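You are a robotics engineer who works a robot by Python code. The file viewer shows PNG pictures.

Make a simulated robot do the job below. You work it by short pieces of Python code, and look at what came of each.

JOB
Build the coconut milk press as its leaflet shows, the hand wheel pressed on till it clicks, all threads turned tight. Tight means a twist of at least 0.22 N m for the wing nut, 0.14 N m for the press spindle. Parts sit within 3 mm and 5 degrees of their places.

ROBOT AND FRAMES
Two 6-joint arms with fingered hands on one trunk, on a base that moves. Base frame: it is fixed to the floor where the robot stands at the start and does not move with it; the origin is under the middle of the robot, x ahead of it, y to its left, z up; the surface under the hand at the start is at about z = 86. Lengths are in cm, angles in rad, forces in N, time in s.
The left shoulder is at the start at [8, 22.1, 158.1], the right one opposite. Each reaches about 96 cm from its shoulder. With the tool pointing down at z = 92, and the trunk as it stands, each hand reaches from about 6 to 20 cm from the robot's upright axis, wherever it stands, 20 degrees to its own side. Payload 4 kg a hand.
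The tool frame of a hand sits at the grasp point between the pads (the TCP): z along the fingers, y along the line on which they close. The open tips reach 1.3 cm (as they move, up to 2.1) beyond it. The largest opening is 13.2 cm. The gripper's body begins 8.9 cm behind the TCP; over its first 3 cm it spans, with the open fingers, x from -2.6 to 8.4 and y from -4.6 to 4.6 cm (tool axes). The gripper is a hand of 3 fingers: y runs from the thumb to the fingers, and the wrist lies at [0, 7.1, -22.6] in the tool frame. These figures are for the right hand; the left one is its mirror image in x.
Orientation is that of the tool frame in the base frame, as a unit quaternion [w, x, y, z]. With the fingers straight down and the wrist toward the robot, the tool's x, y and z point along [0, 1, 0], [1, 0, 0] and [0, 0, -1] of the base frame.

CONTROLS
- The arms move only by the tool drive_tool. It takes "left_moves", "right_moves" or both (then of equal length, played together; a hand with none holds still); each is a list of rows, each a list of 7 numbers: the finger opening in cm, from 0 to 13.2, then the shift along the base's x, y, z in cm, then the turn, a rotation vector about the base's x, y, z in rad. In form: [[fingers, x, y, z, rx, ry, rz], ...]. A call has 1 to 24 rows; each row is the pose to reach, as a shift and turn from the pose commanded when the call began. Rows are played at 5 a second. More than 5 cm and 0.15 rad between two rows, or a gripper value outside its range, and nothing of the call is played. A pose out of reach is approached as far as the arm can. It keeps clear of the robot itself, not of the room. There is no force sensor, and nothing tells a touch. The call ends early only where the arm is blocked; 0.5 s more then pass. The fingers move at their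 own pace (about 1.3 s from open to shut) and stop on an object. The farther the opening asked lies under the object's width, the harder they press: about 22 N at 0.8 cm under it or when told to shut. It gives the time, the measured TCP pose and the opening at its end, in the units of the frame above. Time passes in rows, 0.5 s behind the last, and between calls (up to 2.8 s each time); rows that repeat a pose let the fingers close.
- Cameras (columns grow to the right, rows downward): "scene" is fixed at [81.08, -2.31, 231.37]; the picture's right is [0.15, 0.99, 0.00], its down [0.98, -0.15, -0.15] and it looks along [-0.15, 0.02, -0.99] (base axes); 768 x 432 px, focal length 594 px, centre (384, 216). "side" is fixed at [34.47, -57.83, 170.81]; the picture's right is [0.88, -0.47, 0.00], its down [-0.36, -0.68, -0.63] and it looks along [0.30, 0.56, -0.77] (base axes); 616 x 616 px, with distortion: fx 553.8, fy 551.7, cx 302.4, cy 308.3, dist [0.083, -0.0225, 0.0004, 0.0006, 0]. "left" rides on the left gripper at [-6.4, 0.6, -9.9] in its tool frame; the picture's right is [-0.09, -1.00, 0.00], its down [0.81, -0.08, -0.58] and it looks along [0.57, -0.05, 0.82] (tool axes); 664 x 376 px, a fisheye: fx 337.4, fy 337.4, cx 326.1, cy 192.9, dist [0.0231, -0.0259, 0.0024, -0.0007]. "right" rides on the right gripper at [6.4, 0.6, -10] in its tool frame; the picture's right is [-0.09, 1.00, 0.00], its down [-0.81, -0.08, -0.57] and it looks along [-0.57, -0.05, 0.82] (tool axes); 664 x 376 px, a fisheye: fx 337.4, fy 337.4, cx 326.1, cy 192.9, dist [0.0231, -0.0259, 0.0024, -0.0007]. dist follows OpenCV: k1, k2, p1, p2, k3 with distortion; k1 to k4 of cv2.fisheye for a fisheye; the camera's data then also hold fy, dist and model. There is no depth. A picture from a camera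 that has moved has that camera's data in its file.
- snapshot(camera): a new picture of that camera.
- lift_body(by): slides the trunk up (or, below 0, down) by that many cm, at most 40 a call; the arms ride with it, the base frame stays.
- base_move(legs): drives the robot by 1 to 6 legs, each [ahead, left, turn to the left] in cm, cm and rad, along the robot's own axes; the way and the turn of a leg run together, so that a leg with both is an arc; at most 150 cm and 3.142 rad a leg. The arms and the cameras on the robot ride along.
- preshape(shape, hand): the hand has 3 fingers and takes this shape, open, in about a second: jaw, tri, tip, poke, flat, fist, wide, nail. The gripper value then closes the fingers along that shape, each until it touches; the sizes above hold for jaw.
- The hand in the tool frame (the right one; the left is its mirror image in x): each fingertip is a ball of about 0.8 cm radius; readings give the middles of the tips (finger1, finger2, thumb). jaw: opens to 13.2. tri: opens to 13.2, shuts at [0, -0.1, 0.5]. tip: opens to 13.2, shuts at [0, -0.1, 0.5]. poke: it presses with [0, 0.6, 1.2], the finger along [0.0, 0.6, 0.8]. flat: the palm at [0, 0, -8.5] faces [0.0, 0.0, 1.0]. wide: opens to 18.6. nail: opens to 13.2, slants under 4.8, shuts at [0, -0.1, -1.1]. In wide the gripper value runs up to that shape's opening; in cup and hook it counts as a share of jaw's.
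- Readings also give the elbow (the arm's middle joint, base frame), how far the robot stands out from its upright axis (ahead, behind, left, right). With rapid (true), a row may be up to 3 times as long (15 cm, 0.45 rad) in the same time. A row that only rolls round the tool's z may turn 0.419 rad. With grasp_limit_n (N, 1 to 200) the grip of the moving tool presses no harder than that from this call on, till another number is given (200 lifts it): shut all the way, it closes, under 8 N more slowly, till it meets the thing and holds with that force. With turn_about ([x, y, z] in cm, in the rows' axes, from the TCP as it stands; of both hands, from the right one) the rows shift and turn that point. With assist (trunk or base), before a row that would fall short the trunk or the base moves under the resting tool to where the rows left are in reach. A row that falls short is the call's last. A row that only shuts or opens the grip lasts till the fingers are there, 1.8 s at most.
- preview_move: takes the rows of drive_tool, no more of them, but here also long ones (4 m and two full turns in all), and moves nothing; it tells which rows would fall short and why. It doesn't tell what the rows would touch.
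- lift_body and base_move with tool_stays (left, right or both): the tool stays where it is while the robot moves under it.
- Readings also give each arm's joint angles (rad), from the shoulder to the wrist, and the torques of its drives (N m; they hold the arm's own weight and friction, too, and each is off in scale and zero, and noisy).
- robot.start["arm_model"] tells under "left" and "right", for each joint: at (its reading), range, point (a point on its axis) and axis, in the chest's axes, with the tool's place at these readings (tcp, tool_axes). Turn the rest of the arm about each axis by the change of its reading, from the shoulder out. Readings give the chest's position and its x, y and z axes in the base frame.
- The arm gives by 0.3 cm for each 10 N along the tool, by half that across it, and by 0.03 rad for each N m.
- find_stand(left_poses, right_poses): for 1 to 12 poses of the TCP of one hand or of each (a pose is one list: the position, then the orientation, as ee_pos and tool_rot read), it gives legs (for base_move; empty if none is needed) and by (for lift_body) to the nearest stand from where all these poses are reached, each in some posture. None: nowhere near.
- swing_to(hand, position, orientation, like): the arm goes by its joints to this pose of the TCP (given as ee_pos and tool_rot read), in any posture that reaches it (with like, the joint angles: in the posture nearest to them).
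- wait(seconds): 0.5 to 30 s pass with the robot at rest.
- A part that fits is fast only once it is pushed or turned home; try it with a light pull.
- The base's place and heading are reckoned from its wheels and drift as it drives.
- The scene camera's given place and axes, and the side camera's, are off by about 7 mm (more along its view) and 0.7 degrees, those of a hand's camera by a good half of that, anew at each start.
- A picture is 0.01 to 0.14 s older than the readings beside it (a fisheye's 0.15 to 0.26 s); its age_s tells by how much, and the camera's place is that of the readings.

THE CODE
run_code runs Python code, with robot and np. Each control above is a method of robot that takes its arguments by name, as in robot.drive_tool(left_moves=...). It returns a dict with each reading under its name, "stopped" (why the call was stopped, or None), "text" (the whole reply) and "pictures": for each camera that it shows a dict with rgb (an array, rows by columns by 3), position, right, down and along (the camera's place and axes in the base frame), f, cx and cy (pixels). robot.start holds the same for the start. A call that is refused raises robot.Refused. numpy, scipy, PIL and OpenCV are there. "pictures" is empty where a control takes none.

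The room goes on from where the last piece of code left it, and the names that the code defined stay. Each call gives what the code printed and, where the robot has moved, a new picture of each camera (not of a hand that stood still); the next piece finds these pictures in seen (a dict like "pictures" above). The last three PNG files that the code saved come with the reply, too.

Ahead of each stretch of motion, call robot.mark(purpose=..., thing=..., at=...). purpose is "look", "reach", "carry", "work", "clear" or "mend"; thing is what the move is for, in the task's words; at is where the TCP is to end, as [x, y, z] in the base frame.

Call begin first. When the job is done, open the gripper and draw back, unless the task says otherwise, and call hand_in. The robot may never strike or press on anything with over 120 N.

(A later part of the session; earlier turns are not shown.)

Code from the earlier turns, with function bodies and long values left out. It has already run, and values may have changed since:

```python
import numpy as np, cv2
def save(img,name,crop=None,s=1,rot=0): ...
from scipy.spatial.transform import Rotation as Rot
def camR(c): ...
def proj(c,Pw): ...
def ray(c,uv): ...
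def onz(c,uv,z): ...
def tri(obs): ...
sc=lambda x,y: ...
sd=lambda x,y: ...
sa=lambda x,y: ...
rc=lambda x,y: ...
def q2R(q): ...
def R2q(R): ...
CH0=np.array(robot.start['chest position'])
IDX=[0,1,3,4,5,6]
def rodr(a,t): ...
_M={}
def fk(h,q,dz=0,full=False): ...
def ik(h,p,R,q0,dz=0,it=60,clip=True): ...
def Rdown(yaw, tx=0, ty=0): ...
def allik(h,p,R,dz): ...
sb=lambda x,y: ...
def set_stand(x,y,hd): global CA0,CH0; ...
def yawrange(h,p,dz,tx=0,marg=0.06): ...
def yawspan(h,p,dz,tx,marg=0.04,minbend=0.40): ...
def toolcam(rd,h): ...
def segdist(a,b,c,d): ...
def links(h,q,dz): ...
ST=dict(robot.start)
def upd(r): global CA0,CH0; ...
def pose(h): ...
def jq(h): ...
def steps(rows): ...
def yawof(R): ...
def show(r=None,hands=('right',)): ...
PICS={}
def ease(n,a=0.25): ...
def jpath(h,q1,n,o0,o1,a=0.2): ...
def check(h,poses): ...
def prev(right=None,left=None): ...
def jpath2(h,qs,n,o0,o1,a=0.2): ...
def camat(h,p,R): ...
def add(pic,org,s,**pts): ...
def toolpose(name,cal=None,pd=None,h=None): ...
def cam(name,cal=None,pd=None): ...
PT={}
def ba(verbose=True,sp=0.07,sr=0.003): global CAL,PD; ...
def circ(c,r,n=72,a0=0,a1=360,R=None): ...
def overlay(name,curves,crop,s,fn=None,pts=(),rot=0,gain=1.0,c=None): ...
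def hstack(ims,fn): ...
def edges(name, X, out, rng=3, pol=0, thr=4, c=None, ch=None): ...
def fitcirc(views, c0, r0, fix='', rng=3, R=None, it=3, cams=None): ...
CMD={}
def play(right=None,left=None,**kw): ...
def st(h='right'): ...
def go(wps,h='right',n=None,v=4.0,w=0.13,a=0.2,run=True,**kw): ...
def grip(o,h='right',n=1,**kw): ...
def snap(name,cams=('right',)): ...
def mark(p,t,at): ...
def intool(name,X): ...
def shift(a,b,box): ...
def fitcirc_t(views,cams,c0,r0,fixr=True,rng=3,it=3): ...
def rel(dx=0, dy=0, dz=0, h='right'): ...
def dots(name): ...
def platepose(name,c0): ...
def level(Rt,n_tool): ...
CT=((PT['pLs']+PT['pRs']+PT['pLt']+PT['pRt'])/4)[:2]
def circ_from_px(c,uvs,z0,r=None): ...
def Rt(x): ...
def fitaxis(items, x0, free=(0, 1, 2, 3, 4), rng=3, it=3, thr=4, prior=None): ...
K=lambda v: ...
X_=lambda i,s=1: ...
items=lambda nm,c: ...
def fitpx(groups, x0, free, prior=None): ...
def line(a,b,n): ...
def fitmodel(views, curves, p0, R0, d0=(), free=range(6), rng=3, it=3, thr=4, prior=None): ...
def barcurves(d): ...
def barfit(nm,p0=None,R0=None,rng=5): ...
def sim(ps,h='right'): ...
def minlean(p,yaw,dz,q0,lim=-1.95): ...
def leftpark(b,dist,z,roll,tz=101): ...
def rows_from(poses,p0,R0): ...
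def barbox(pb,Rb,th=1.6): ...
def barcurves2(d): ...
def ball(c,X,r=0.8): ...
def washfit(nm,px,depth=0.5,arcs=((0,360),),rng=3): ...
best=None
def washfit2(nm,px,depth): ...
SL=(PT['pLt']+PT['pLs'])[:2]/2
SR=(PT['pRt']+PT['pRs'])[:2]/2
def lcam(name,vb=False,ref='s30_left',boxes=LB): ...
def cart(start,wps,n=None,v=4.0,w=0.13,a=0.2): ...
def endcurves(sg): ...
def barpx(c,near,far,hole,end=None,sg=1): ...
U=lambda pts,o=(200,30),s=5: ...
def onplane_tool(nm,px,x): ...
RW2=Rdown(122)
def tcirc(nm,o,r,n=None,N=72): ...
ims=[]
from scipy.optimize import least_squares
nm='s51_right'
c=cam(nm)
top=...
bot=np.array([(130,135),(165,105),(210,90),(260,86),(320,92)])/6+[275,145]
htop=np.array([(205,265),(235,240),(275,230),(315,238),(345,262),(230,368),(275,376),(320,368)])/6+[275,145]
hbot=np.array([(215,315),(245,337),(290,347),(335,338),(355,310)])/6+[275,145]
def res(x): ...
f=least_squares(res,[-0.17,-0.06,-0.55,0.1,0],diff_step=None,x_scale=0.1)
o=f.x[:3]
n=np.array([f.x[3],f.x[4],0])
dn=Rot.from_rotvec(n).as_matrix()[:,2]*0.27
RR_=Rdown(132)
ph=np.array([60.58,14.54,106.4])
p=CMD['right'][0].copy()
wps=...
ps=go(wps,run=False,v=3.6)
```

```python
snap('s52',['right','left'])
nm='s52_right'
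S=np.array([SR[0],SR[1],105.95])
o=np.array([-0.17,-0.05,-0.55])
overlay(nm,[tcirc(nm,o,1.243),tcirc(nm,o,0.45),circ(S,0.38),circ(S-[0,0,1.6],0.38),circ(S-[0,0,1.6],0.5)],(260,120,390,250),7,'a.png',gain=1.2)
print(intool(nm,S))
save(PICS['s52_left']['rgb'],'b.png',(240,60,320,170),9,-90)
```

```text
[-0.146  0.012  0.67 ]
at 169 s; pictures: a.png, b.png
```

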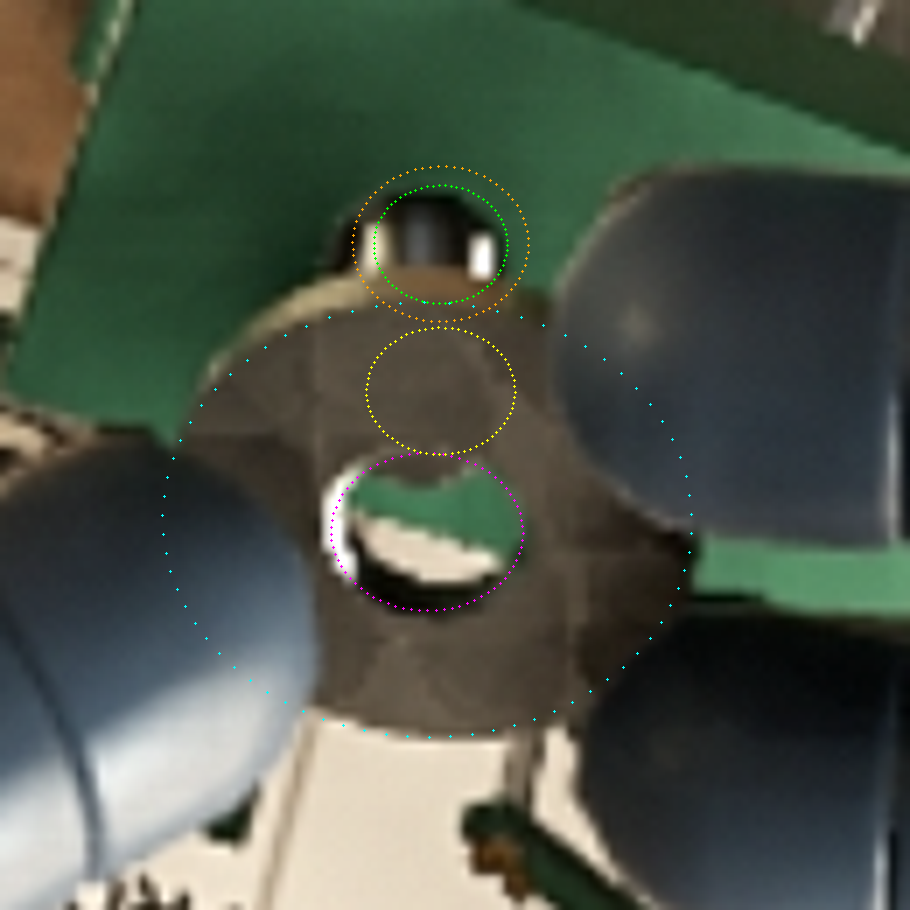

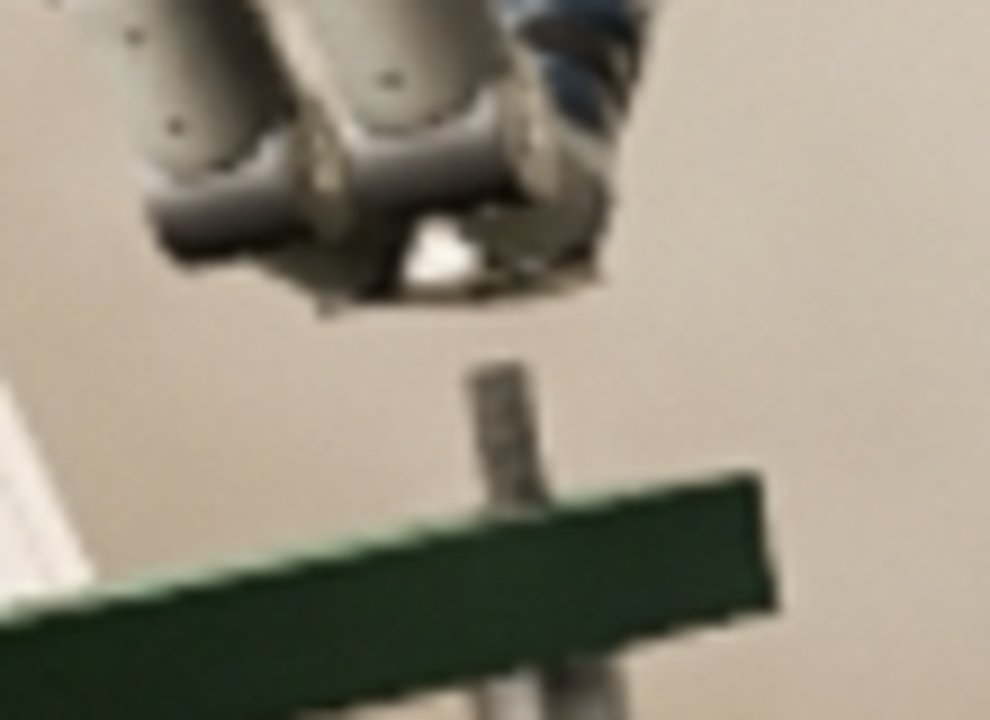

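```python
r=go([(rel(-0.05,-0.03,-0.6),RR_,0)],n=2)
```

```text
t 169.3 right [ 60.6   14.49 105.98] yaw 131.8 err [-0.04 -0.06  0.18] [ 3.  3. -3.] open 1.21 q [-0.64  0.44  1.31 -0.71 -1.78 -1.61] chest 158.32
at 169 s; pictures: scene, right, side
```

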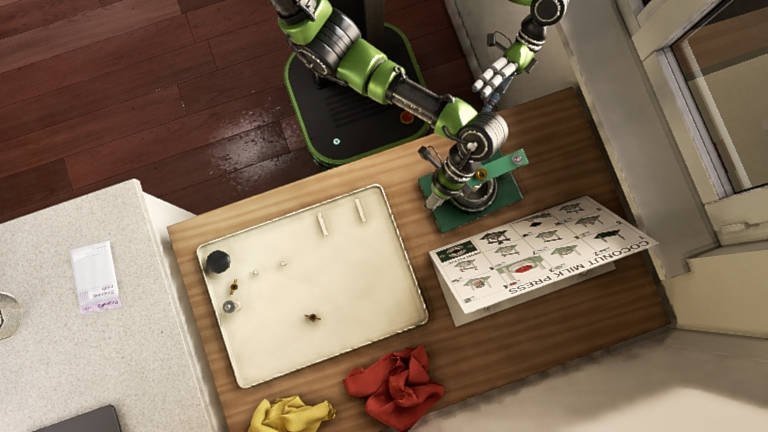

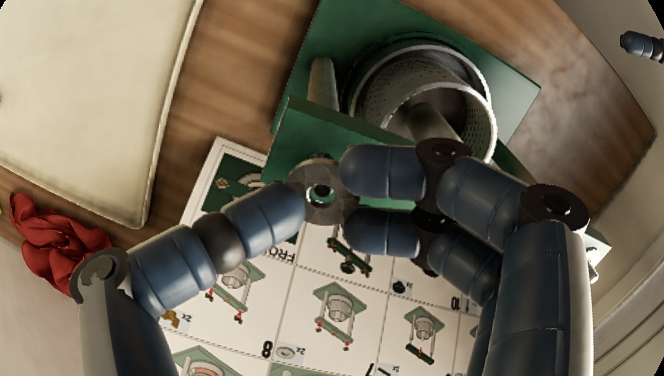

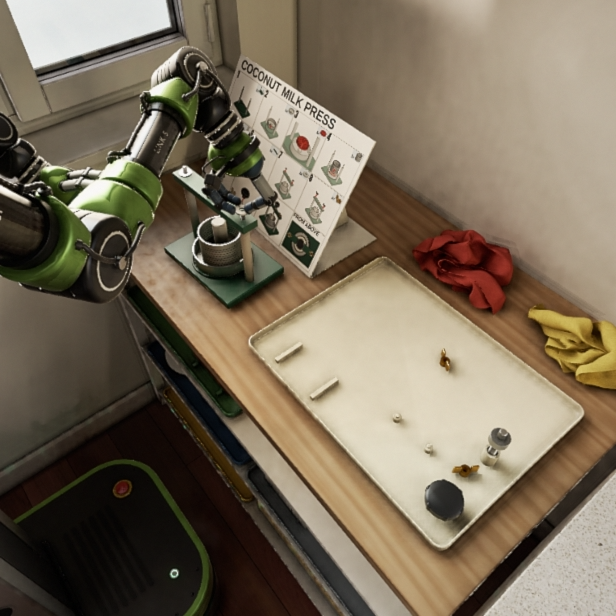

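```python
snap('s53',['right','left'])
nm='s53_right'
overlay(nm,[tcirc(nm,o,1.243),tcirc(nm,o,0.45),tcirc(nm,o+[0,0,0.47],0.38)],(285,155,360,230),12,'a.png',gain=1.4)
save(PICS['s53_left']['rgb'],'b.png',(240,60,320,170),9,-90)
```

```text
at 169 s; pictures: a.png, b.png
```

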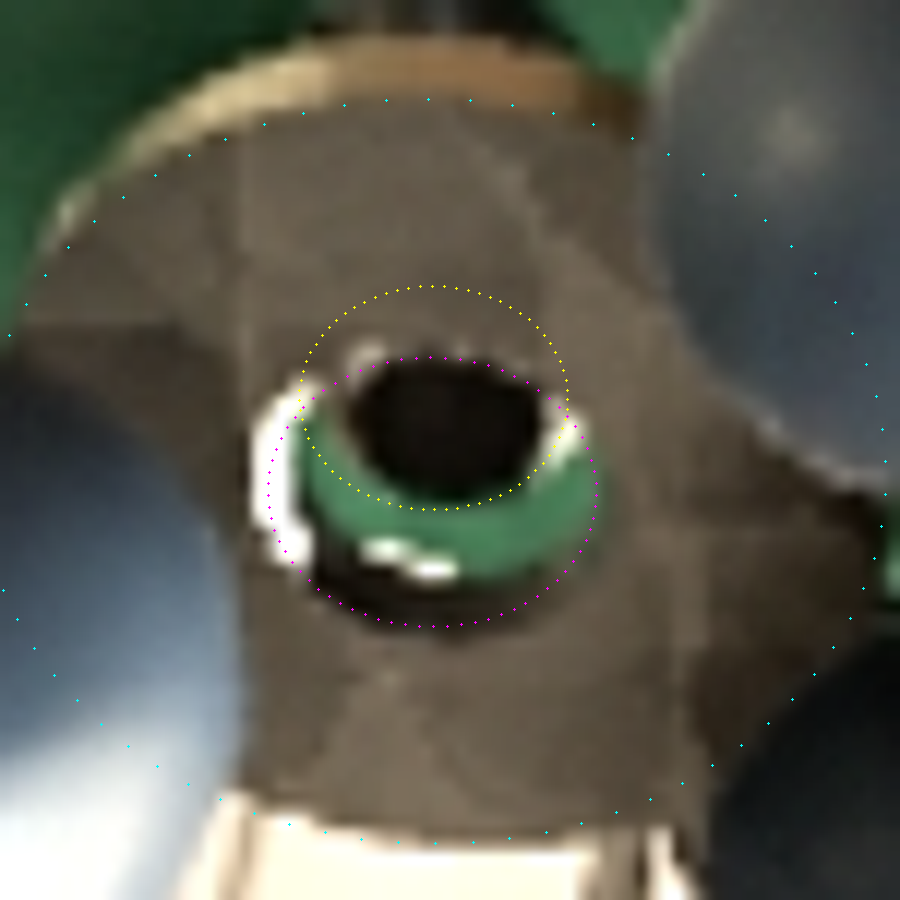

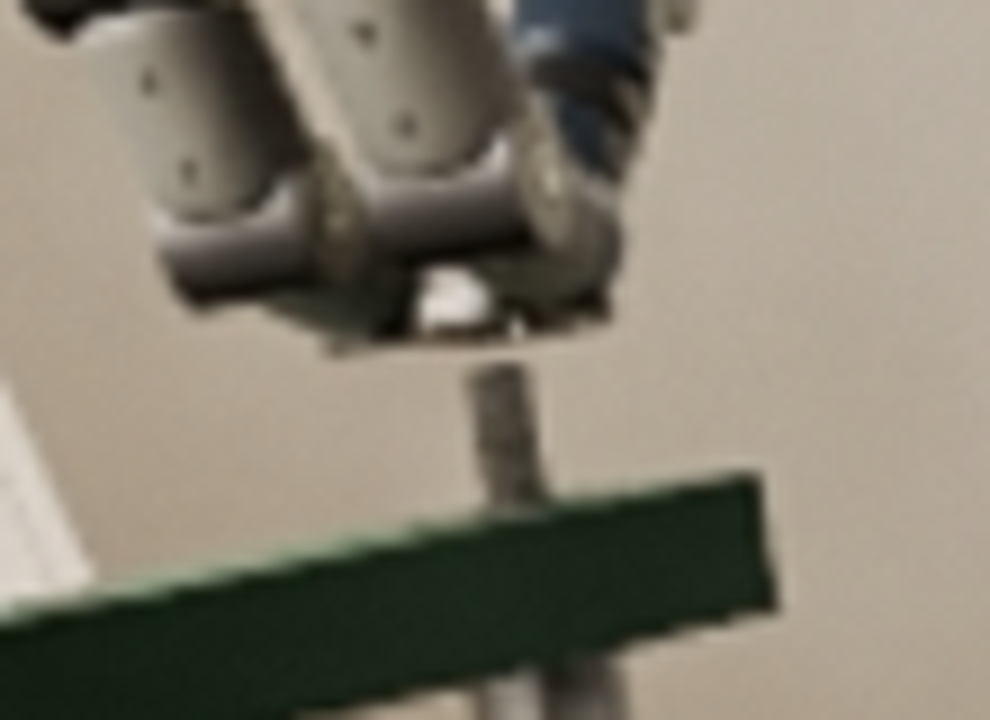

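```python
pp=rel(0,0.02,-1.5)
mark('carry','washer',pp)
r=go([(pp,RR_,0)],n=5); print(ST['right_joint_torques'] if 'right_joint_torques' in ST else [k for k in ST])
```

```text
t 170.7 right [ 60.71  14.68 104.41] yaw 131.8 err [0.09 0.11 0.11] [ 3.  3. -3.] open 1.25 q [-0.64  0.44  1.27 -0.7  -1.74 -1.59] chest 158.32
['stopped', 'text', 't', 'left_ee_pos', 'left_tool_rot', 'left_opening', 'left_shape', 'left_fingertips', 'left_joint angles', 'left_joint torques', 'left_elbow', 'right_ee_pos', 'right_tool_rot', 'right_opening', 'right_shape', 'right_fingertips', 'right_joint angles', 'right_joint torques', 'right_elbow', 'trunk travel left (down, up)', 'robot x, y, heading', 'stands out', 'chest position', 'chest axes', 'pictures', 'arm_model', "left joints allow a turn about the tool's z of", "right joints allow a turn about the tool's z of", 'left hand out of reach, approached as far as the arm can']
at 171 s; pictures: scene, right, side
```

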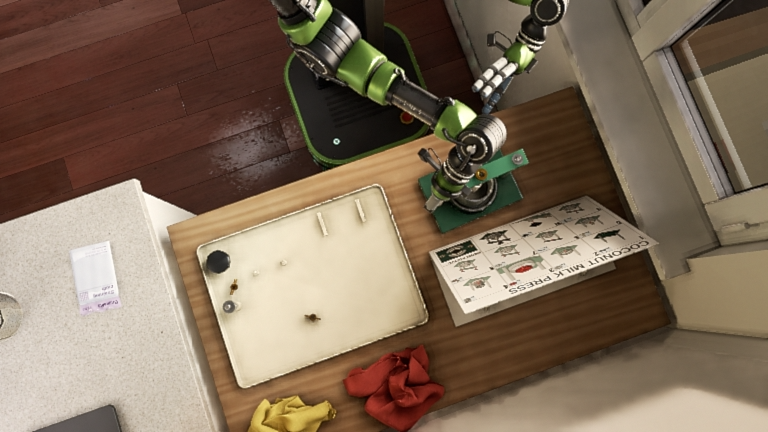

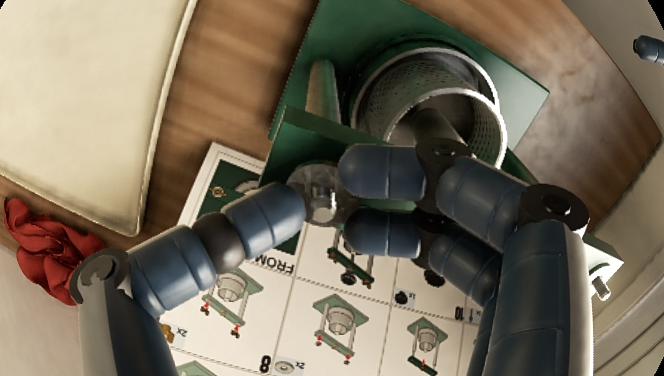

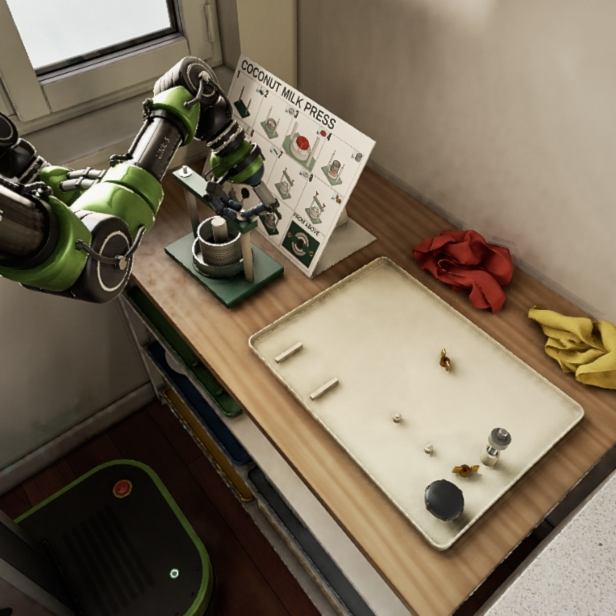

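```python
snap('s54',['right','left'])
nm='s54_right'
overlay(nm,[tcirc(nm,o,1.243),tcirc(nm,o,0.45)],(270,150,380,250),9,'a.png',gain=1.4)
save(PICS['s54_left']['rgb'],'b.png',(240,60,320,170),9,-90)
print(CMD['right'][0])
```

```text
[ 60.624  14.566 104.3  ]
at 171 s; pictures: a.png, b.png
```

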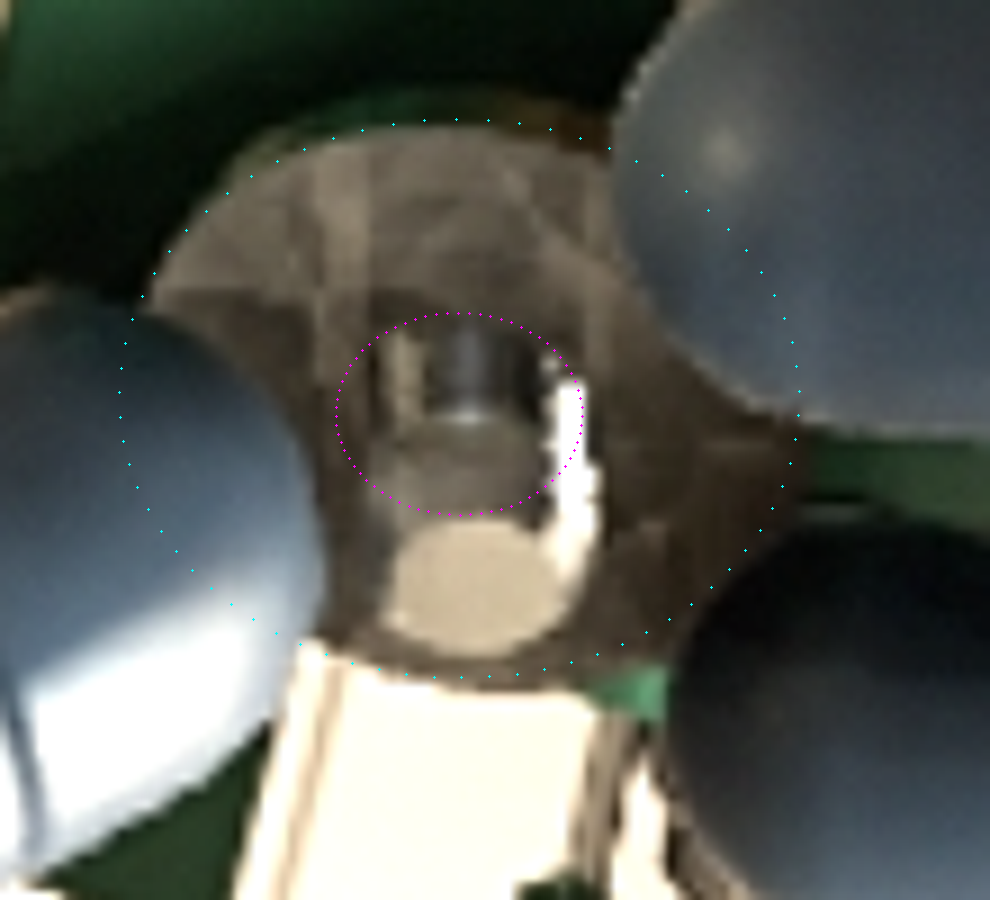

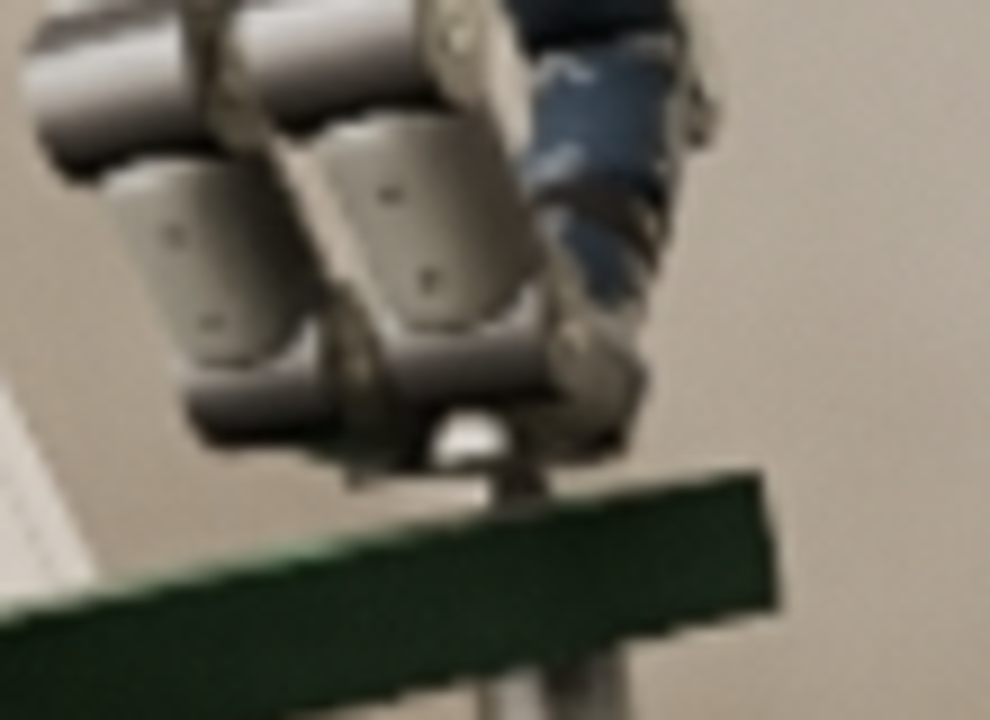

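```python
print(sorted(PICS.keys()))
ims=[]
for nm in sorted(PICS):
    if not nm.endswith('right') and not nm.endswith('left'): continue
    c=cam(nm)
    for k in ['wing1','wing2']:
        X=PT[k]; uv=proj(c,X)[0]; d=np.linalg.norm(X-c['position']) if isinstance(c,dict) and 'position' in c else None
        if 25<uv[0]<640 and 25<uv[1]<350 and d is not None and d<32 and (X-c['position'])@c['along']>0: print(nm,k,uv.round(0),round(d,1),'elev %.0f'%np.degrees(np.arcsin((c['position'][2]-X[2])/d)),'az %.0f'%np.degrees(np.arctan2(*(X-c['position'])[[1,0]])))
print(ST["right joints allow a turn about the tool's z of"])
```

```text
['s0_left', 's0_right', 's0_scene', 's0_side', 's10_right', 's11_left', 's11_right', 's12_left', 's12_right', 's12_side', 's13_left', 's13_right', 's14_left', 's14_right', 's14_scene', 's14_side', 's15_right', 's15_side', 's16_left', 's16_right', 's16_side', 's17_left', 's17_right', 's18_left', 's18_right', 's18_scene', 's18_side', 's19_left', 's19_right', 's19_side', 's1_left', 's1_right', 's1_scene', 's1_side', 's20_left', 's20_right', 's20_side', 's21_left', 's21_right', 's22_left', 's22_right', 's23_left', 's23_right', 's24_left', 's24_right', 's25_left', 's25_right', 's25_scene', 's25_side', 's26_right', 's26_scene', 's26_side', 's27_right', 's28_left', 's28_right', 's29_right', 's2_left', 's2_right', 's2_scene', 's2_side', 's30_left', 's30_right', 's30_scene', 's30_side', 's31_left', 's31_right', 's31_side', 's32_left', 's32_right', 's33_left', 's33_right', 's33_scene', 's33_side', 's34_right', 's35_right', 's36_right', 's37_right', 's38_right', 's39_right', 's39_side', 's3_left', 's3_right', 's3_scene', 's3_side', 's40_right', 's40_scene', 's40_side', 's41_right', 's42_right', 's43_right', 's44_right', 's45_left', 's45_right', 's45_side',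 's46_left', 's46_right', 's47_left', 's47_right', 's48_left', 's48_right', 's48_scene', 's48_side', 's49_left', 's49_right', 's49_side', 's4_left', 's4_right', 's4_scene', 's4_side', 's50_right', 's50_side', 's51_right', 's51_side', 's52_left', 's52_right', 's53_left', 's53_right', 's54_left', 's54_right', 's5_left', 's5_right', 's5_side', 's6_left', 's6_right', 's7_left', 's7_right', 's7_scene', 's7_side', 's8_left', 's8_right', 's9_left', 's9_right', 's9_scene', 's9_side']
s0_right wing1 [487. 186.] 27.8 elev 48 az -52
s14_right wing1 [502.  54.] 21.7 elev 59 az -141
s14_right wing2 [159.  87.] 21.6 elev 59 az 82
s15_right wing1 [498.  50.] 22.5 elev 60 az -140
s15_right wing2 [166.  81.] 22.3 elev 61 az 82
s25_right wing2 [425. 221.] 17.2 elev 48 az 122
s26_right wing2 [414. 191.] 19.2 elev 53 az 122
s27_right wing2 [414. 191.] 19.2 elev 53 az 122
s29_right wing2 [262. 199.] 31.3 elev 56 az -68
s33_right wing2 [168. 300.] 23.7 elev 32 az 34
s34_right wing2 [155. 324.] 22.3 elev 28 az 33
s35_right wing2 [171. 279.] 24.4 elev 35 az 33
s36_right wing2 [154. 331.] 22.0 elev 26 az 34
s37_right wing2 [154. 331.] 22.0 elev 26 az 34
s38_right wing2 [157. 320.] 22.4 elev 28 az 34
s39_right wing2 [157. 320.] 22.4 elev 28 az 34
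s40_right wing2 [127. 237.] 21.3 elev 38 az 21
s41_right wing2 [131. 276.] 21.1 elev 33 az 25
s42_right wing2 [112. 319.] 19.5 elev 25 az 25
s43_right wing2 [110. 320.] 19.5 elev 25 az 25
s44_right wing2 [126. 289.] 20.5 elev 31 az 25
s49_right wing1 [184. 142.] 15.0 elev 56 az -19
s50_right wing1 [144. 185.] 12.7 elev 47 az -20
s51_right wing1 [169. 157.] 14.5 elev 53 az -19
[0.524, -1.396]
at 171 s; pictures: none, as the robot has not moved
```

```python
def cropat(nm,X,half=42,s=6,curves=(),gain=1.0):
    uv=proj(cam(nm),X)[0].round().astype(int); cr=(uv[0]-half,uv[1]-half,uv[0]+half,uv[1]+half)
    return overlay(nm,list(curves),cr,s,gain=gain)
hstack([cropat(n,PT['wing2']) for n in ['s25_right','s26_right','s42_right']],'a.png')
hstack([cropat(n,PT['wing1'],50,5) for n in ['s50_right','s49_right','s14_right']],'b.png')
save(PICS['s49_right']['rgb'],'c.png',(365,315,425,376),12)
```

```text
at 171 s; pictures: a.png, b.png, c.png
```

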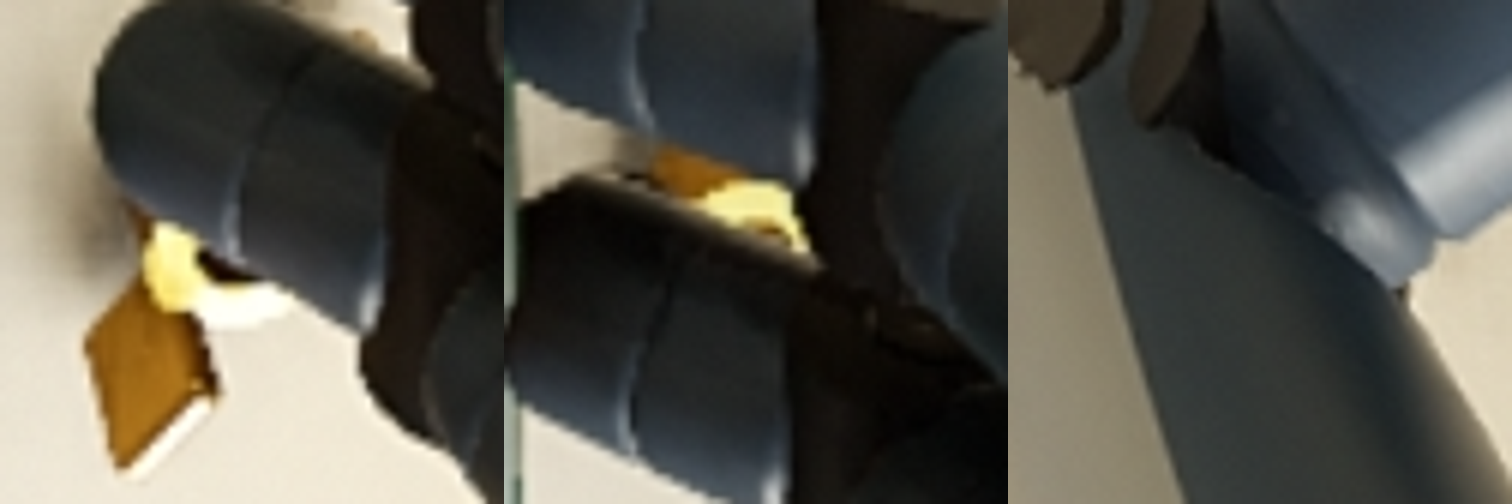

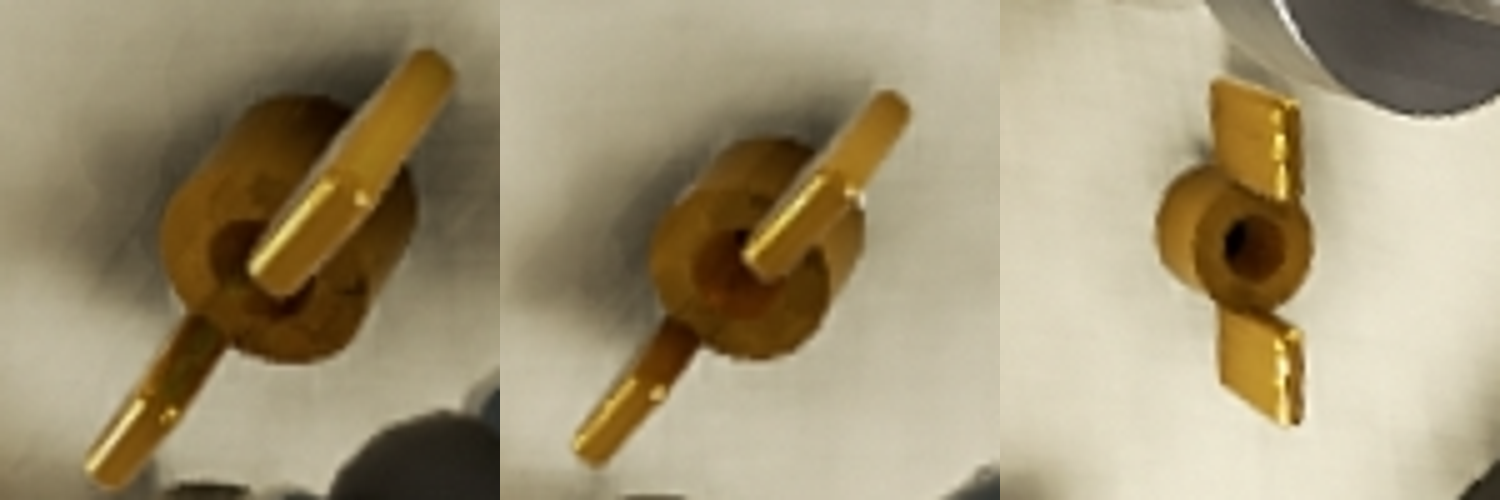

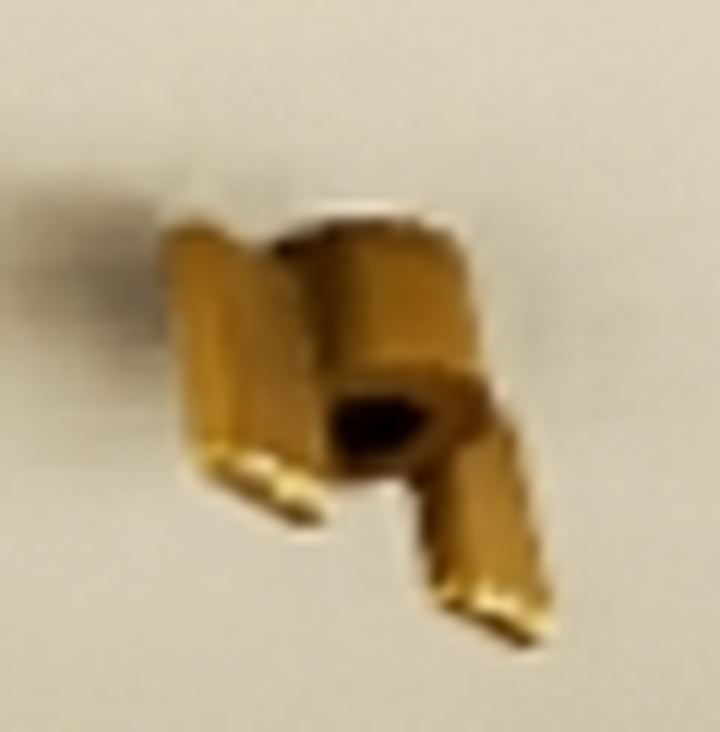

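```python
def org(nm,X,half):
    uv=proj(cam(nm),X)[0].round().astype(int); return uv-half
WO=[]
o50=org('s50_right',PT['wing1'],50);o49=org('s49_right',PT['wing1'],50);o14=org('s14_right',PT['wing1'],50)
# sign +1: wing toward heading h (h~-30), -1: opposite
for nm,oo,dx,L in [('s50_right',o50,0,[(-1,'A',268,280),(-1,'B',338,188),(-1,'C',432,62),(1,'A',155,405),(1,'B',100,477),(0,'H',268,262)]),
                   ('s49_right',o49,500,[(-1,'A',762,262),(-1,'B',838,185),(-1,'C',893,102),(1,'A',645,388),(1,'B',588,455),(0,'H',740,272)]),
                   ('s14_right',o14,1000,[(-1,'C',1222,82),(-1,'B',1290,102),(-1,'A',1290,198),(1,'A',1290,328),(1,'B',1292,422),(1,'C',1228,380),(0,'H',1254,250)])]:
    for s,k,x,y in L: WO.append((nm,s,k,oo+np.array([x-dx,y])/5))
def wres(x,flip=1):
    cx,cy,h=x[:3]; P=dict(A=x[3:5],B=x[5:7],C=x[7:9],H=[0,x[9]]); off=dict(zip(['s50_right','s49_right','s14_right'],x[10:].reshape(3,3))); out=[]
    for nm,s,k,uv in WO:
        if nm=='s14_right': s=s*flip
        X=np.array([cx+s*P[k][0]*np.cos(h),cy+s*P[k][0]*np.sin(h),86.48+P[k][1]])+off[nm]
        out+=list(proj(cam(nm),X)[0]-uv)
    return np.r_[out,x[10:]/0.12*0.6]
for flip in (1,-1):
    f=least_squares(wres,np.r_[73.7,-37.7,-0.5,0.8,2.3,2.0,2.3,2.0,0.9,1.1,np.zeros(9)],args=(flip,))
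    print(flip,f.cost,f.x[:2],np.degrees(f.x[2]),f.x[3:10],f.x[10:])
    if flip==1 or f.cost<best.cost: best=f
```

```text
1 2901.9515370873887 [ 69.536 -35.472] -19.553924719248492 [ 0.084  9.16   0.182  9.16  -1.026  7.002  9.052] [-3.052  0.494  0.109 -2.943  0.235  3.217  5.994 -0.729 -3.326]
-1 5.674983406270021 [ 73.86  -37.619] -23.231133696097757 [0.84  2.013 1.884 2.053 1.897 0.399 1.021] [-0.014  0.047 -0.116  0.069 -0.035  0.021 -0.054 -0.012  0.095]
at 171 s; pictures: none, as the robot has not moved
```

```python
q0=jq('right')
pp,RR,pts,axs=fk('right',q0,0,True)
print('last axis in tool',RR.T@axs[-1],'point',RR.T@(pts[-1]-pp))
def yr(P,lean,dz=0,y0=170,m=0.05,ty=0,q00=None):
    rng=_M['right']['rng']; q=jq('right') if q00 is None else q00
    p0,R0=fk('right',q)
    for t in np.linspace(0,1,8):
        q,e=ik('right',p0+[0,0,dz*t]+(P-p0-[0,0,dz])*t,Rdown(yawof(R0)+(y0-yawof(R0))*t,lean*t,ty*t),q,dz*t)
    out=[]
    for sg in (-1,1):
        qq=q.copy(); y=y0
        while abs(y-y0)<400:
            q2,e=ik('right',P,Rdown(y+sg*3,lean,ty),qq,dz)
            if e>0.05 or min((q2-rng[:,0])[IDX].min(),(rng[:,1]-q2)[IDX].min())<m: break
            qq=q2;y+=sg*3
        out.append(y)
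    return out
for nm,P in [('SR',[*SR[:2],106.5]),('CT',[*CT[:2],106.5]),('SL',[*SL[:2],106.5])]:
    for lean in (0,-8,-12,-16,-20,-25,-30):
        print(nm,lean,[ (dz,yr(np.array(P),lean,dz)) for dz in (0,-8,-16)])
```

```text
last axis in tool [-0.    -0.643  0.766] point [  0.008   2.575 -17.205]
SR 0 [(0, [113, 209]), (-8, [131, 209]), (-16, [146, 206])]
SR -8 [(0, [110, 209]), (-8, [131, 206]), (-16, [152, 206])]
SR -12 [(0, [107, 209]), (-8, [131, 206]), (-16, [155, 206])]
SR -16 [(0, [104, 209]), (-8, [131, 206]), (-16, [161, 206])]
SR -20 [(0, [101, 206]), (-8, [134, 206]), (-16, [164, 206])]
SR -25 [(0, [95, 206]), (-8, [131, 206]), (-16, [170, 206])]
SR -30 [(0, [80, 206]), (-8, [131, 206]), (-16, [170, 170])]
CT 0 [(0, [107, 218]), (-8, [131, 215]), (-16, [146, 215])]
CT -8 [(0, [104, 218]), (-8, [131, 215]), (-16, [149, 215])]
CT -12 [(0, [104, 215]), (-8, [131, 215]), (-16, [152, 215])]
CT -16 [(0, [98, 215]), (-8, [131, 215]), (-16, [155, 215])]
CT -20 [(0, [95, 215]), (-8, [128, 215]), (-16, [158, 215])]
CT -25 [(0, [86, 215]), (-8, [125, 215]), (-16, [158, 215])]
CT -30 [(0, [62, 215]), (-8, [122, 215]), (-16, [161, 215])]
SL 0 [(0, [131, 224]), (-8, [116, 224]), (-16, [140, 221])]
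SL -8 [(0, [104, 224]), (-8, [119, 224]), (-16, [143, 221])]
SL -12 [(0, [-115, 224]), (-8, [119, 221]), (-16, [143, 221])]
SL -16 [(0, [-115, 224]), (-8, [116, 221]), (-16, [143, 221])]
SL -20 [(0, [-115, 224]), (-8, [116, 221]), (-16, [143, 221])]
SL -25 [(0, [-91, 200]), (-8, [110, 221]), (-16, [143, 221])]
SL -30 [(0, [-61, 170]), (-8, [104, 221]), (-16, [140, 221])]
at 171 s; pictures: none, as the robot has not moved
```

```python
def wingcurves(c,h,n=None):
    # c: centre of the nut's underside; h: heading of the wing line (deg)
    u=np.array([np.cos(np.radians(h)),np.sin(np.radians(h)),0]); z=np.array([0,0,1.]); c=np.array(c,float); L=[]
    for s in (1,-1):
        P=[c+s*u*r+z*zz for r,zz in [(0.8,1.0),(0.8,2.07),(1.93,2.07),(1.93,0.38),(0.8,0.38)]]
        L+=[np.linspace(P[i],P[i+1],14) for i in range(4)]
    return [np.vstack(L),circ(c+z*1.0,0.78),circ(c,0.78),circ(c+z*1.0,0.39)]
WG1=np.array([73.88,-37.62,86.48]); WG2=np.array([83.86,-19.7,86.5])
hstack([cropat('s14_right',WG2+[0,0,1],42,6,wingcurves(WG2,60)),cropat('s29_right',WG2+[0,0,1],42,6,wingcurves(WG2,60)),cropat('s49_right',WG2+[0,0,1],42,6,wingcurves(WG2,60))],'a.png')
hstack([cropat('s50_right',WG1+[0,0,1],50,7,wingcurves(WG1,-23.2)),cropat('s14_right',WG1+[0,0,1],50,7,wingcurves(WG1,-23.2))],'b.png')
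def reachq(P,yaw,dz,lean=0,ty=0):
    q=jq('right'); p0,R0=fk('right',q); y0=yawof(R0)%360
    for t in np.linspace(0,1,10): q,e=ik('right',p0+[0,0,dz*t]+(P-p0-[0,0,dz])*t,Rdown(y0+(yaw-y0)*t,lean*t,ty*t),q,dz*t)
    return np.r_[q[IDX],e].round(2)
for dz in (0,-4,-8,-10,-12,-14):
    print(dz,reachq(WG1+[0,0,1.5],66.8,dz),reachq(WG2+[0,0,1.5],150,dz))
print(jq('left'),ST['left_elbow'])
pl,Rl=fk('left',jq('left'))
for dz in (-4,-8,-12): 
    q,e=ik('left',pl,Rl,jq('left'),dz); print(dz,q.round(2),round(e,2),np.round(fk('left',q,dz,True)[2][2],1))
```

```text
0 [ 0.38  0.67  0.43 -0.67 -1.34 -1.12  3.69] [ 0.12  0.86  0.04 -0.75 -0.41 -1.98  5.22]
-4 [ 0.38  0.84  0.17 -0.71 -1.27 -1.05  1.45] [ 0.12  0.93  0.03 -0.84 -0.45 -1.88  1.71]
-8 [ 0.38  0.68  0.6  -0.68 -1.49 -1.23  0.  ] [ 0.12  0.69  0.59 -0.55 -0.75 -2.24  0.  ]
-10 [ 0.38  0.64  0.74 -0.68 -1.56 -1.29  0.  ] [ 0.12  0.65  0.73 -0.5  -0.84 -2.31  0.  ]
-12 [ 0.38  0.62  0.84 -0.68 -1.62 -1.34  0.  ] [ 0.12  0.62  0.83 -0.47 -0.91 -2.36  0.  ]
-14 [ 0.38  0.6   0.93 -0.68 -1.68 -1.38  0.  ] [ 0.12  0.61  0.92 -0.45 -0.97 -2.4   0.01]
[ 0.672 -0.368  0.     1.855  0.724 -1.473 -1.864] [4.39, 15.75, 121.75]
-4 [ 0.67 -0.38  0.    1.98  0.72 -1.56 -1.79] 0.0 [  4.1  15.3 118.1]
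-8 [ 0.67 -0.39  0.    2.1   0.72 -1.64 -1.71] 0.0 [  4.1  15.2 114.1]
-12 [ 0.67 -0.37  0.    2.21  0.73 -1.73 -1.63] 0.0 [  4.3  15.5 110. ]
at 171 s; pictures: a.png, b.png
```

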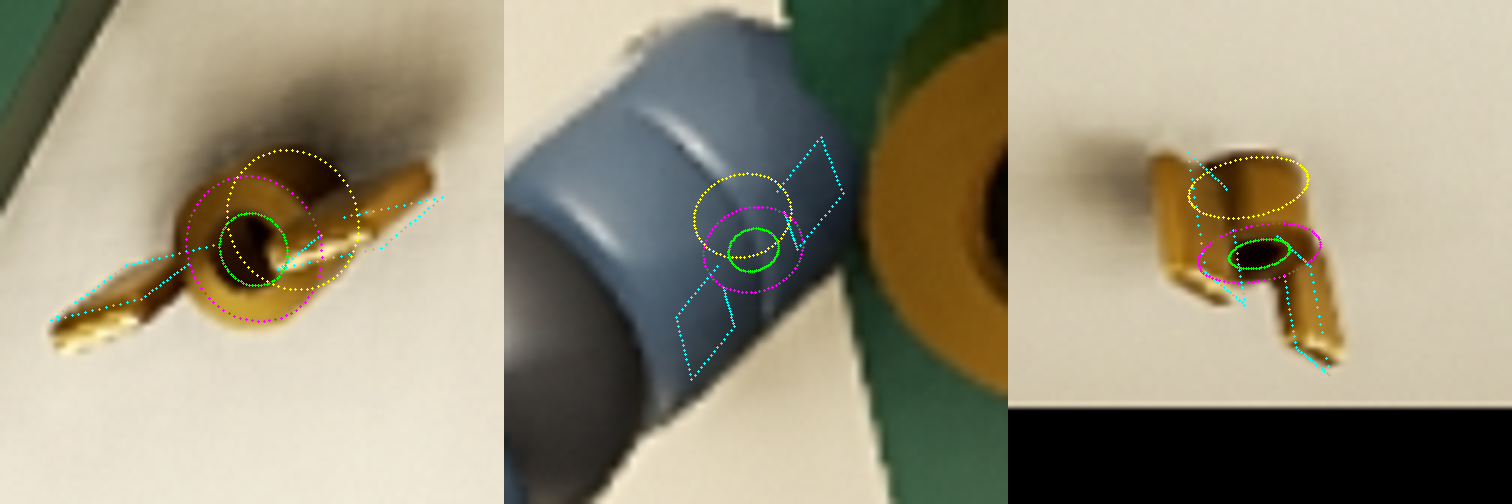

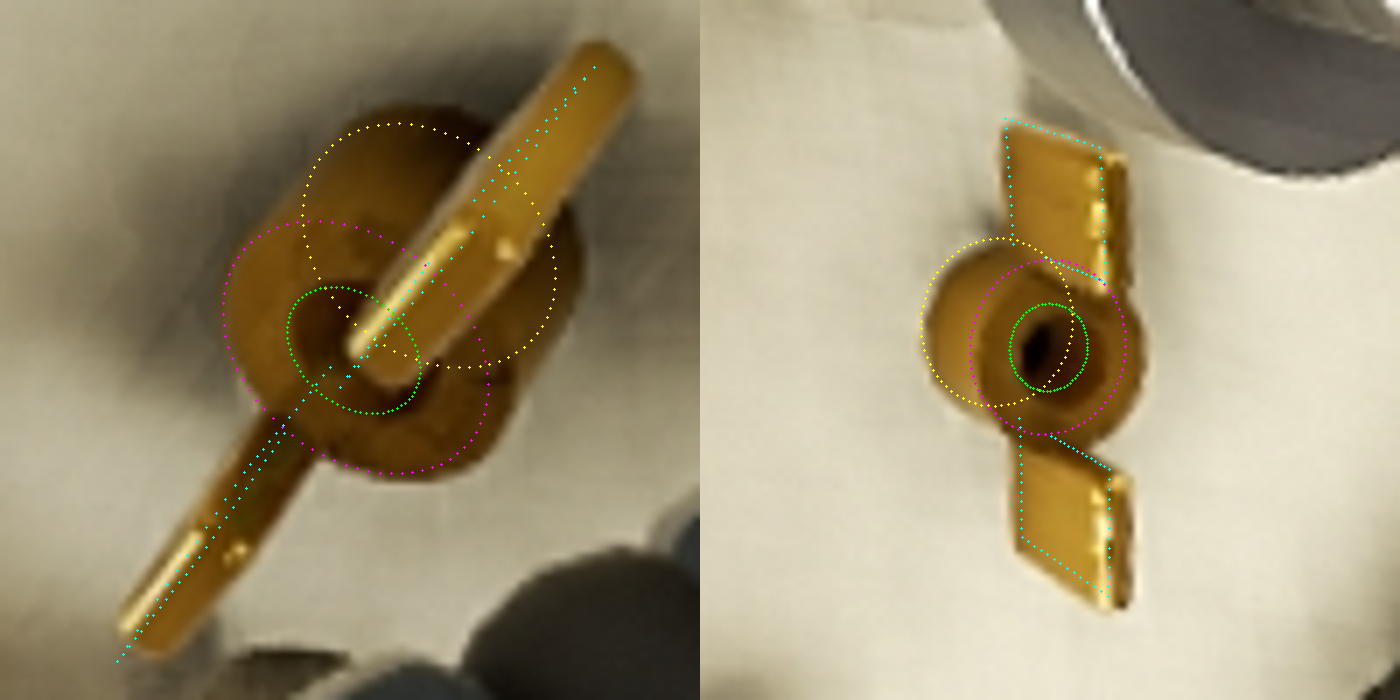

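```python
SHP=dict(A=(0.86,2.12),B=(1.9,2.14),C=(1.92,0.45),H=(0,1.1))
def wingfit(obs,c0,h0,offs=0.12):
    names=sorted({o[0] for o in obs})
    def res(x):
        out=[]
        for nm,s,k,uv in obs:
            i=names.index(nm); r,z=SHP[k]
            X=np.array([x[0]+s*r*np.cos(x[3]),x[1]+s*r*np.sin(x[3]),x[2]+z])+x[4+3*i:7+3*i]
            out+=list(proj(cam(nm),X)[0]-uv)
        return np.r_[out,x[4:]/offs*0.6,(x[2]-c0[2])/0.1*0.6]
    f=least_squares(res,np.r_[c0,np.radians(h0),np.zeros(3*len(names))]); print('c',f.x[:3],'h %.1f'%np.degrees(f.x[3]),'cost %.1f'%f.cost,f.x[4:]); return f.x[:3],np.degrees(f.x[3])
ob=[]
for nm,dx,L in [('s14_right',0,[(-1,'A',275,262),(-1,'B',365,238),(-1,'C',428,168),(1,'A',140,320),(1,'B',58,345),(0,'H',247,250)]),('s49_right',1008,[(-1,'C',1165,160),(-1,'B',1172,272),(-1,'A',1222,300),(1,'A',1287,338),(1,'B',1332,362),(0,'H',1255,253)])]:
    oo=org(nm,WG2+[0,0,1],42)
    for s,k,x,y in L: ob.append((nm,s,k,oo+np.array([x-dx,y])/6))
WG2,HG2=wingfit(ob,WG2,55)
wingfit([o for o in ob if o[0]=='s49_right'],WG2,55)
wingfit([o for o in ob if o[0]=='s14_right'],WG2,55)
```

```text
c [ 83.925 -19.71   86.434] h 67.5 cost 6.9 [-0.059  0.062  0.031  0.059 -0.062 -0.127]
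c [ 84.057 -19.718  86.362] h 67.0 cost 2.5 [ 0.    -0.    -0.102]
c [ 83.865 -19.634  86.438] h 67.8 cost 3.8 [-0.     0.     0.006]
at 171 s; pictures: none, as the robot has not moved
```

```python
p0=CMD['right'][0].copy()
mark('clear','washer',p0+[0,0,3])
play(right=[(p0+[0,0,-0.2],RR_,0),(p0+[0,0,-0.2],RR_,3.3)]); st()
RN2=Rdown(157.5)
pa=np.array([83.75,-19.65,98.8])
wps=[(p0+[0,0,3.2],RR_,3.5),(np.array([65,8,109]),Rdown(137),5),(np.array([77,-11,103]),Rdown(151),7),(pa,RN2,8)]
mark('reach','wing nut',[83.9,-19.7,90.8])
r=go(wps)
r=robot.preshape(shape='jaw',hand='right'); upd(r); CMD['right'][2]=13.2
z0=CH0[2]
r=robot.lift_body(by=-8,tool_stays='left'); upd(r); print(r['stopped'],r['text'][:300])
print(z0,CH0[2],pose('right')[0],pose('left')[0],CMD['left'][0])
```

```text
t 172.3 right [ 60.78  14.45 104.22] yaw 131.8 err [ 0.16 -0.12  0.12] [ 3.  3. -3.] open 3.45 q [-0.64  0.44  1.27 -0.7  -1.74 -1.58] chest 158.32
t 176.4 right [ 83.77 -19.83  98.94] yaw 157.4 err [ 0.02 -0.18  0.14] [ 3.  2. -2.] open 7.8 q [ 0.14  0.59  0.86 -0.38 -0.84 -2.53] chest 158.22
None t: 179.3
left_ee_pos: [42.05, 26.7, 104.67]
left_tool_rot: [0.578, 0.735, 0.209, 0.286]
left_opening: 13.18
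left_shape: jaw
left_fingertips: [[-1.21, 7.43, 0.54], [1.25, 7.4, 0.48], [-0.05, -7.47, 0.42]]
left_joint angles: [0.674, -0.384, 0.0, 2.101, 0.723, -1.644, -1.712]
left_joint torques: [-0.46
158.22 150.26 [ 83.74 -19.7   90.92] [ 42.05  26.7  104.67] [ 41.95   26.629 104.72 ]
at 179 s; pictures: scene, right, side
```

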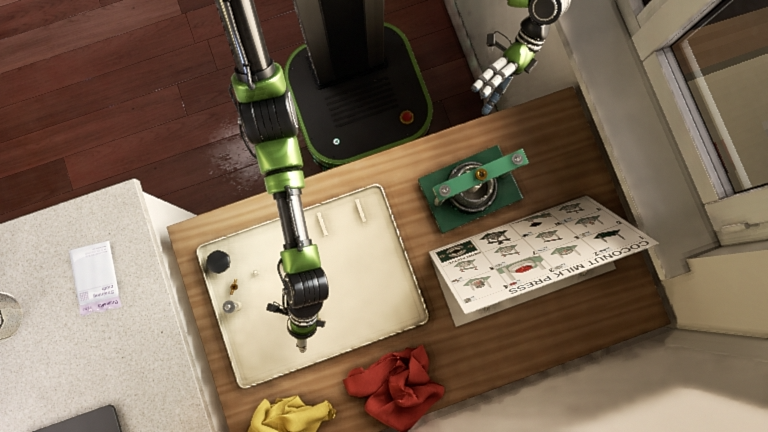

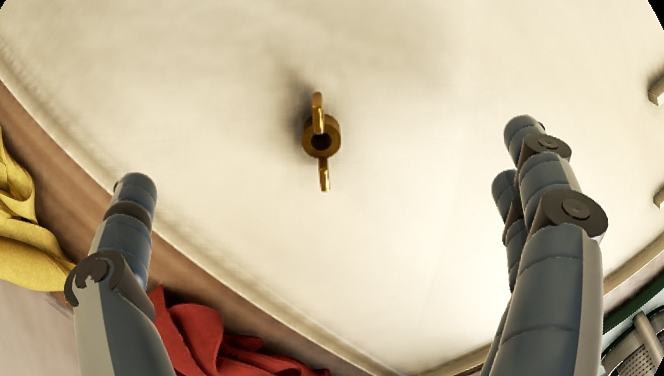

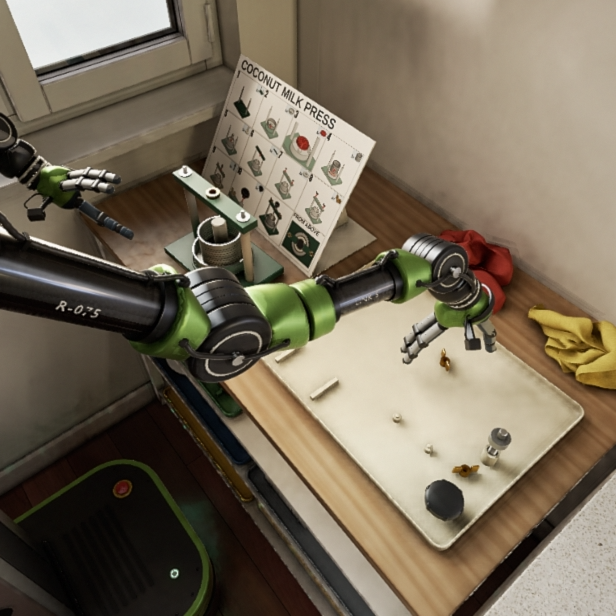

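```python
CMD['right'][0]=CMD['right'][0]+[0,0,-8.0]
snap('s55',['right','left','side'])
def wingcurves(c,h,R=np.eye(3)):
    u=R@np.array([np.cos(np.radians(h)),np.sin(np.radians(h)),0]); z=R[:,2]; c=np.array(c,float); L=[]
    v=np.cross(z,u); a=np.linspace(0,2*np.pi,48,endpoint=False); ring=np.outer(np.cos(a),u)+np.outer(np.sin(a),v)
    for s in (1,-1):
        P=[c+s*u*r+z*zz for r,zz in [(0.84,1.1),(0.84,2.16),(1.95,2.16),(1.95,0.42),(0.84,0.42)]]
        L+=[np.linspace(P[i],P[i+1],14) for i in range(4)]
    return [np.vstack(L),c+z*1.1+0.83*ring,c+0.83*ring,c+z*1.1+0.40*ring]
overlay('s55_right',wingcurves(WG2,HG2),(265,80,380,205),8,'a.png')
print(intool('s55_right',WG2))
save(PICS['s55_left']['rgb'],'b.png',(240,70,380,340),5,-90)
```

```text
[-0.052 -0.189  4.486]
at 179 s; pictures: a.png, b.png
```

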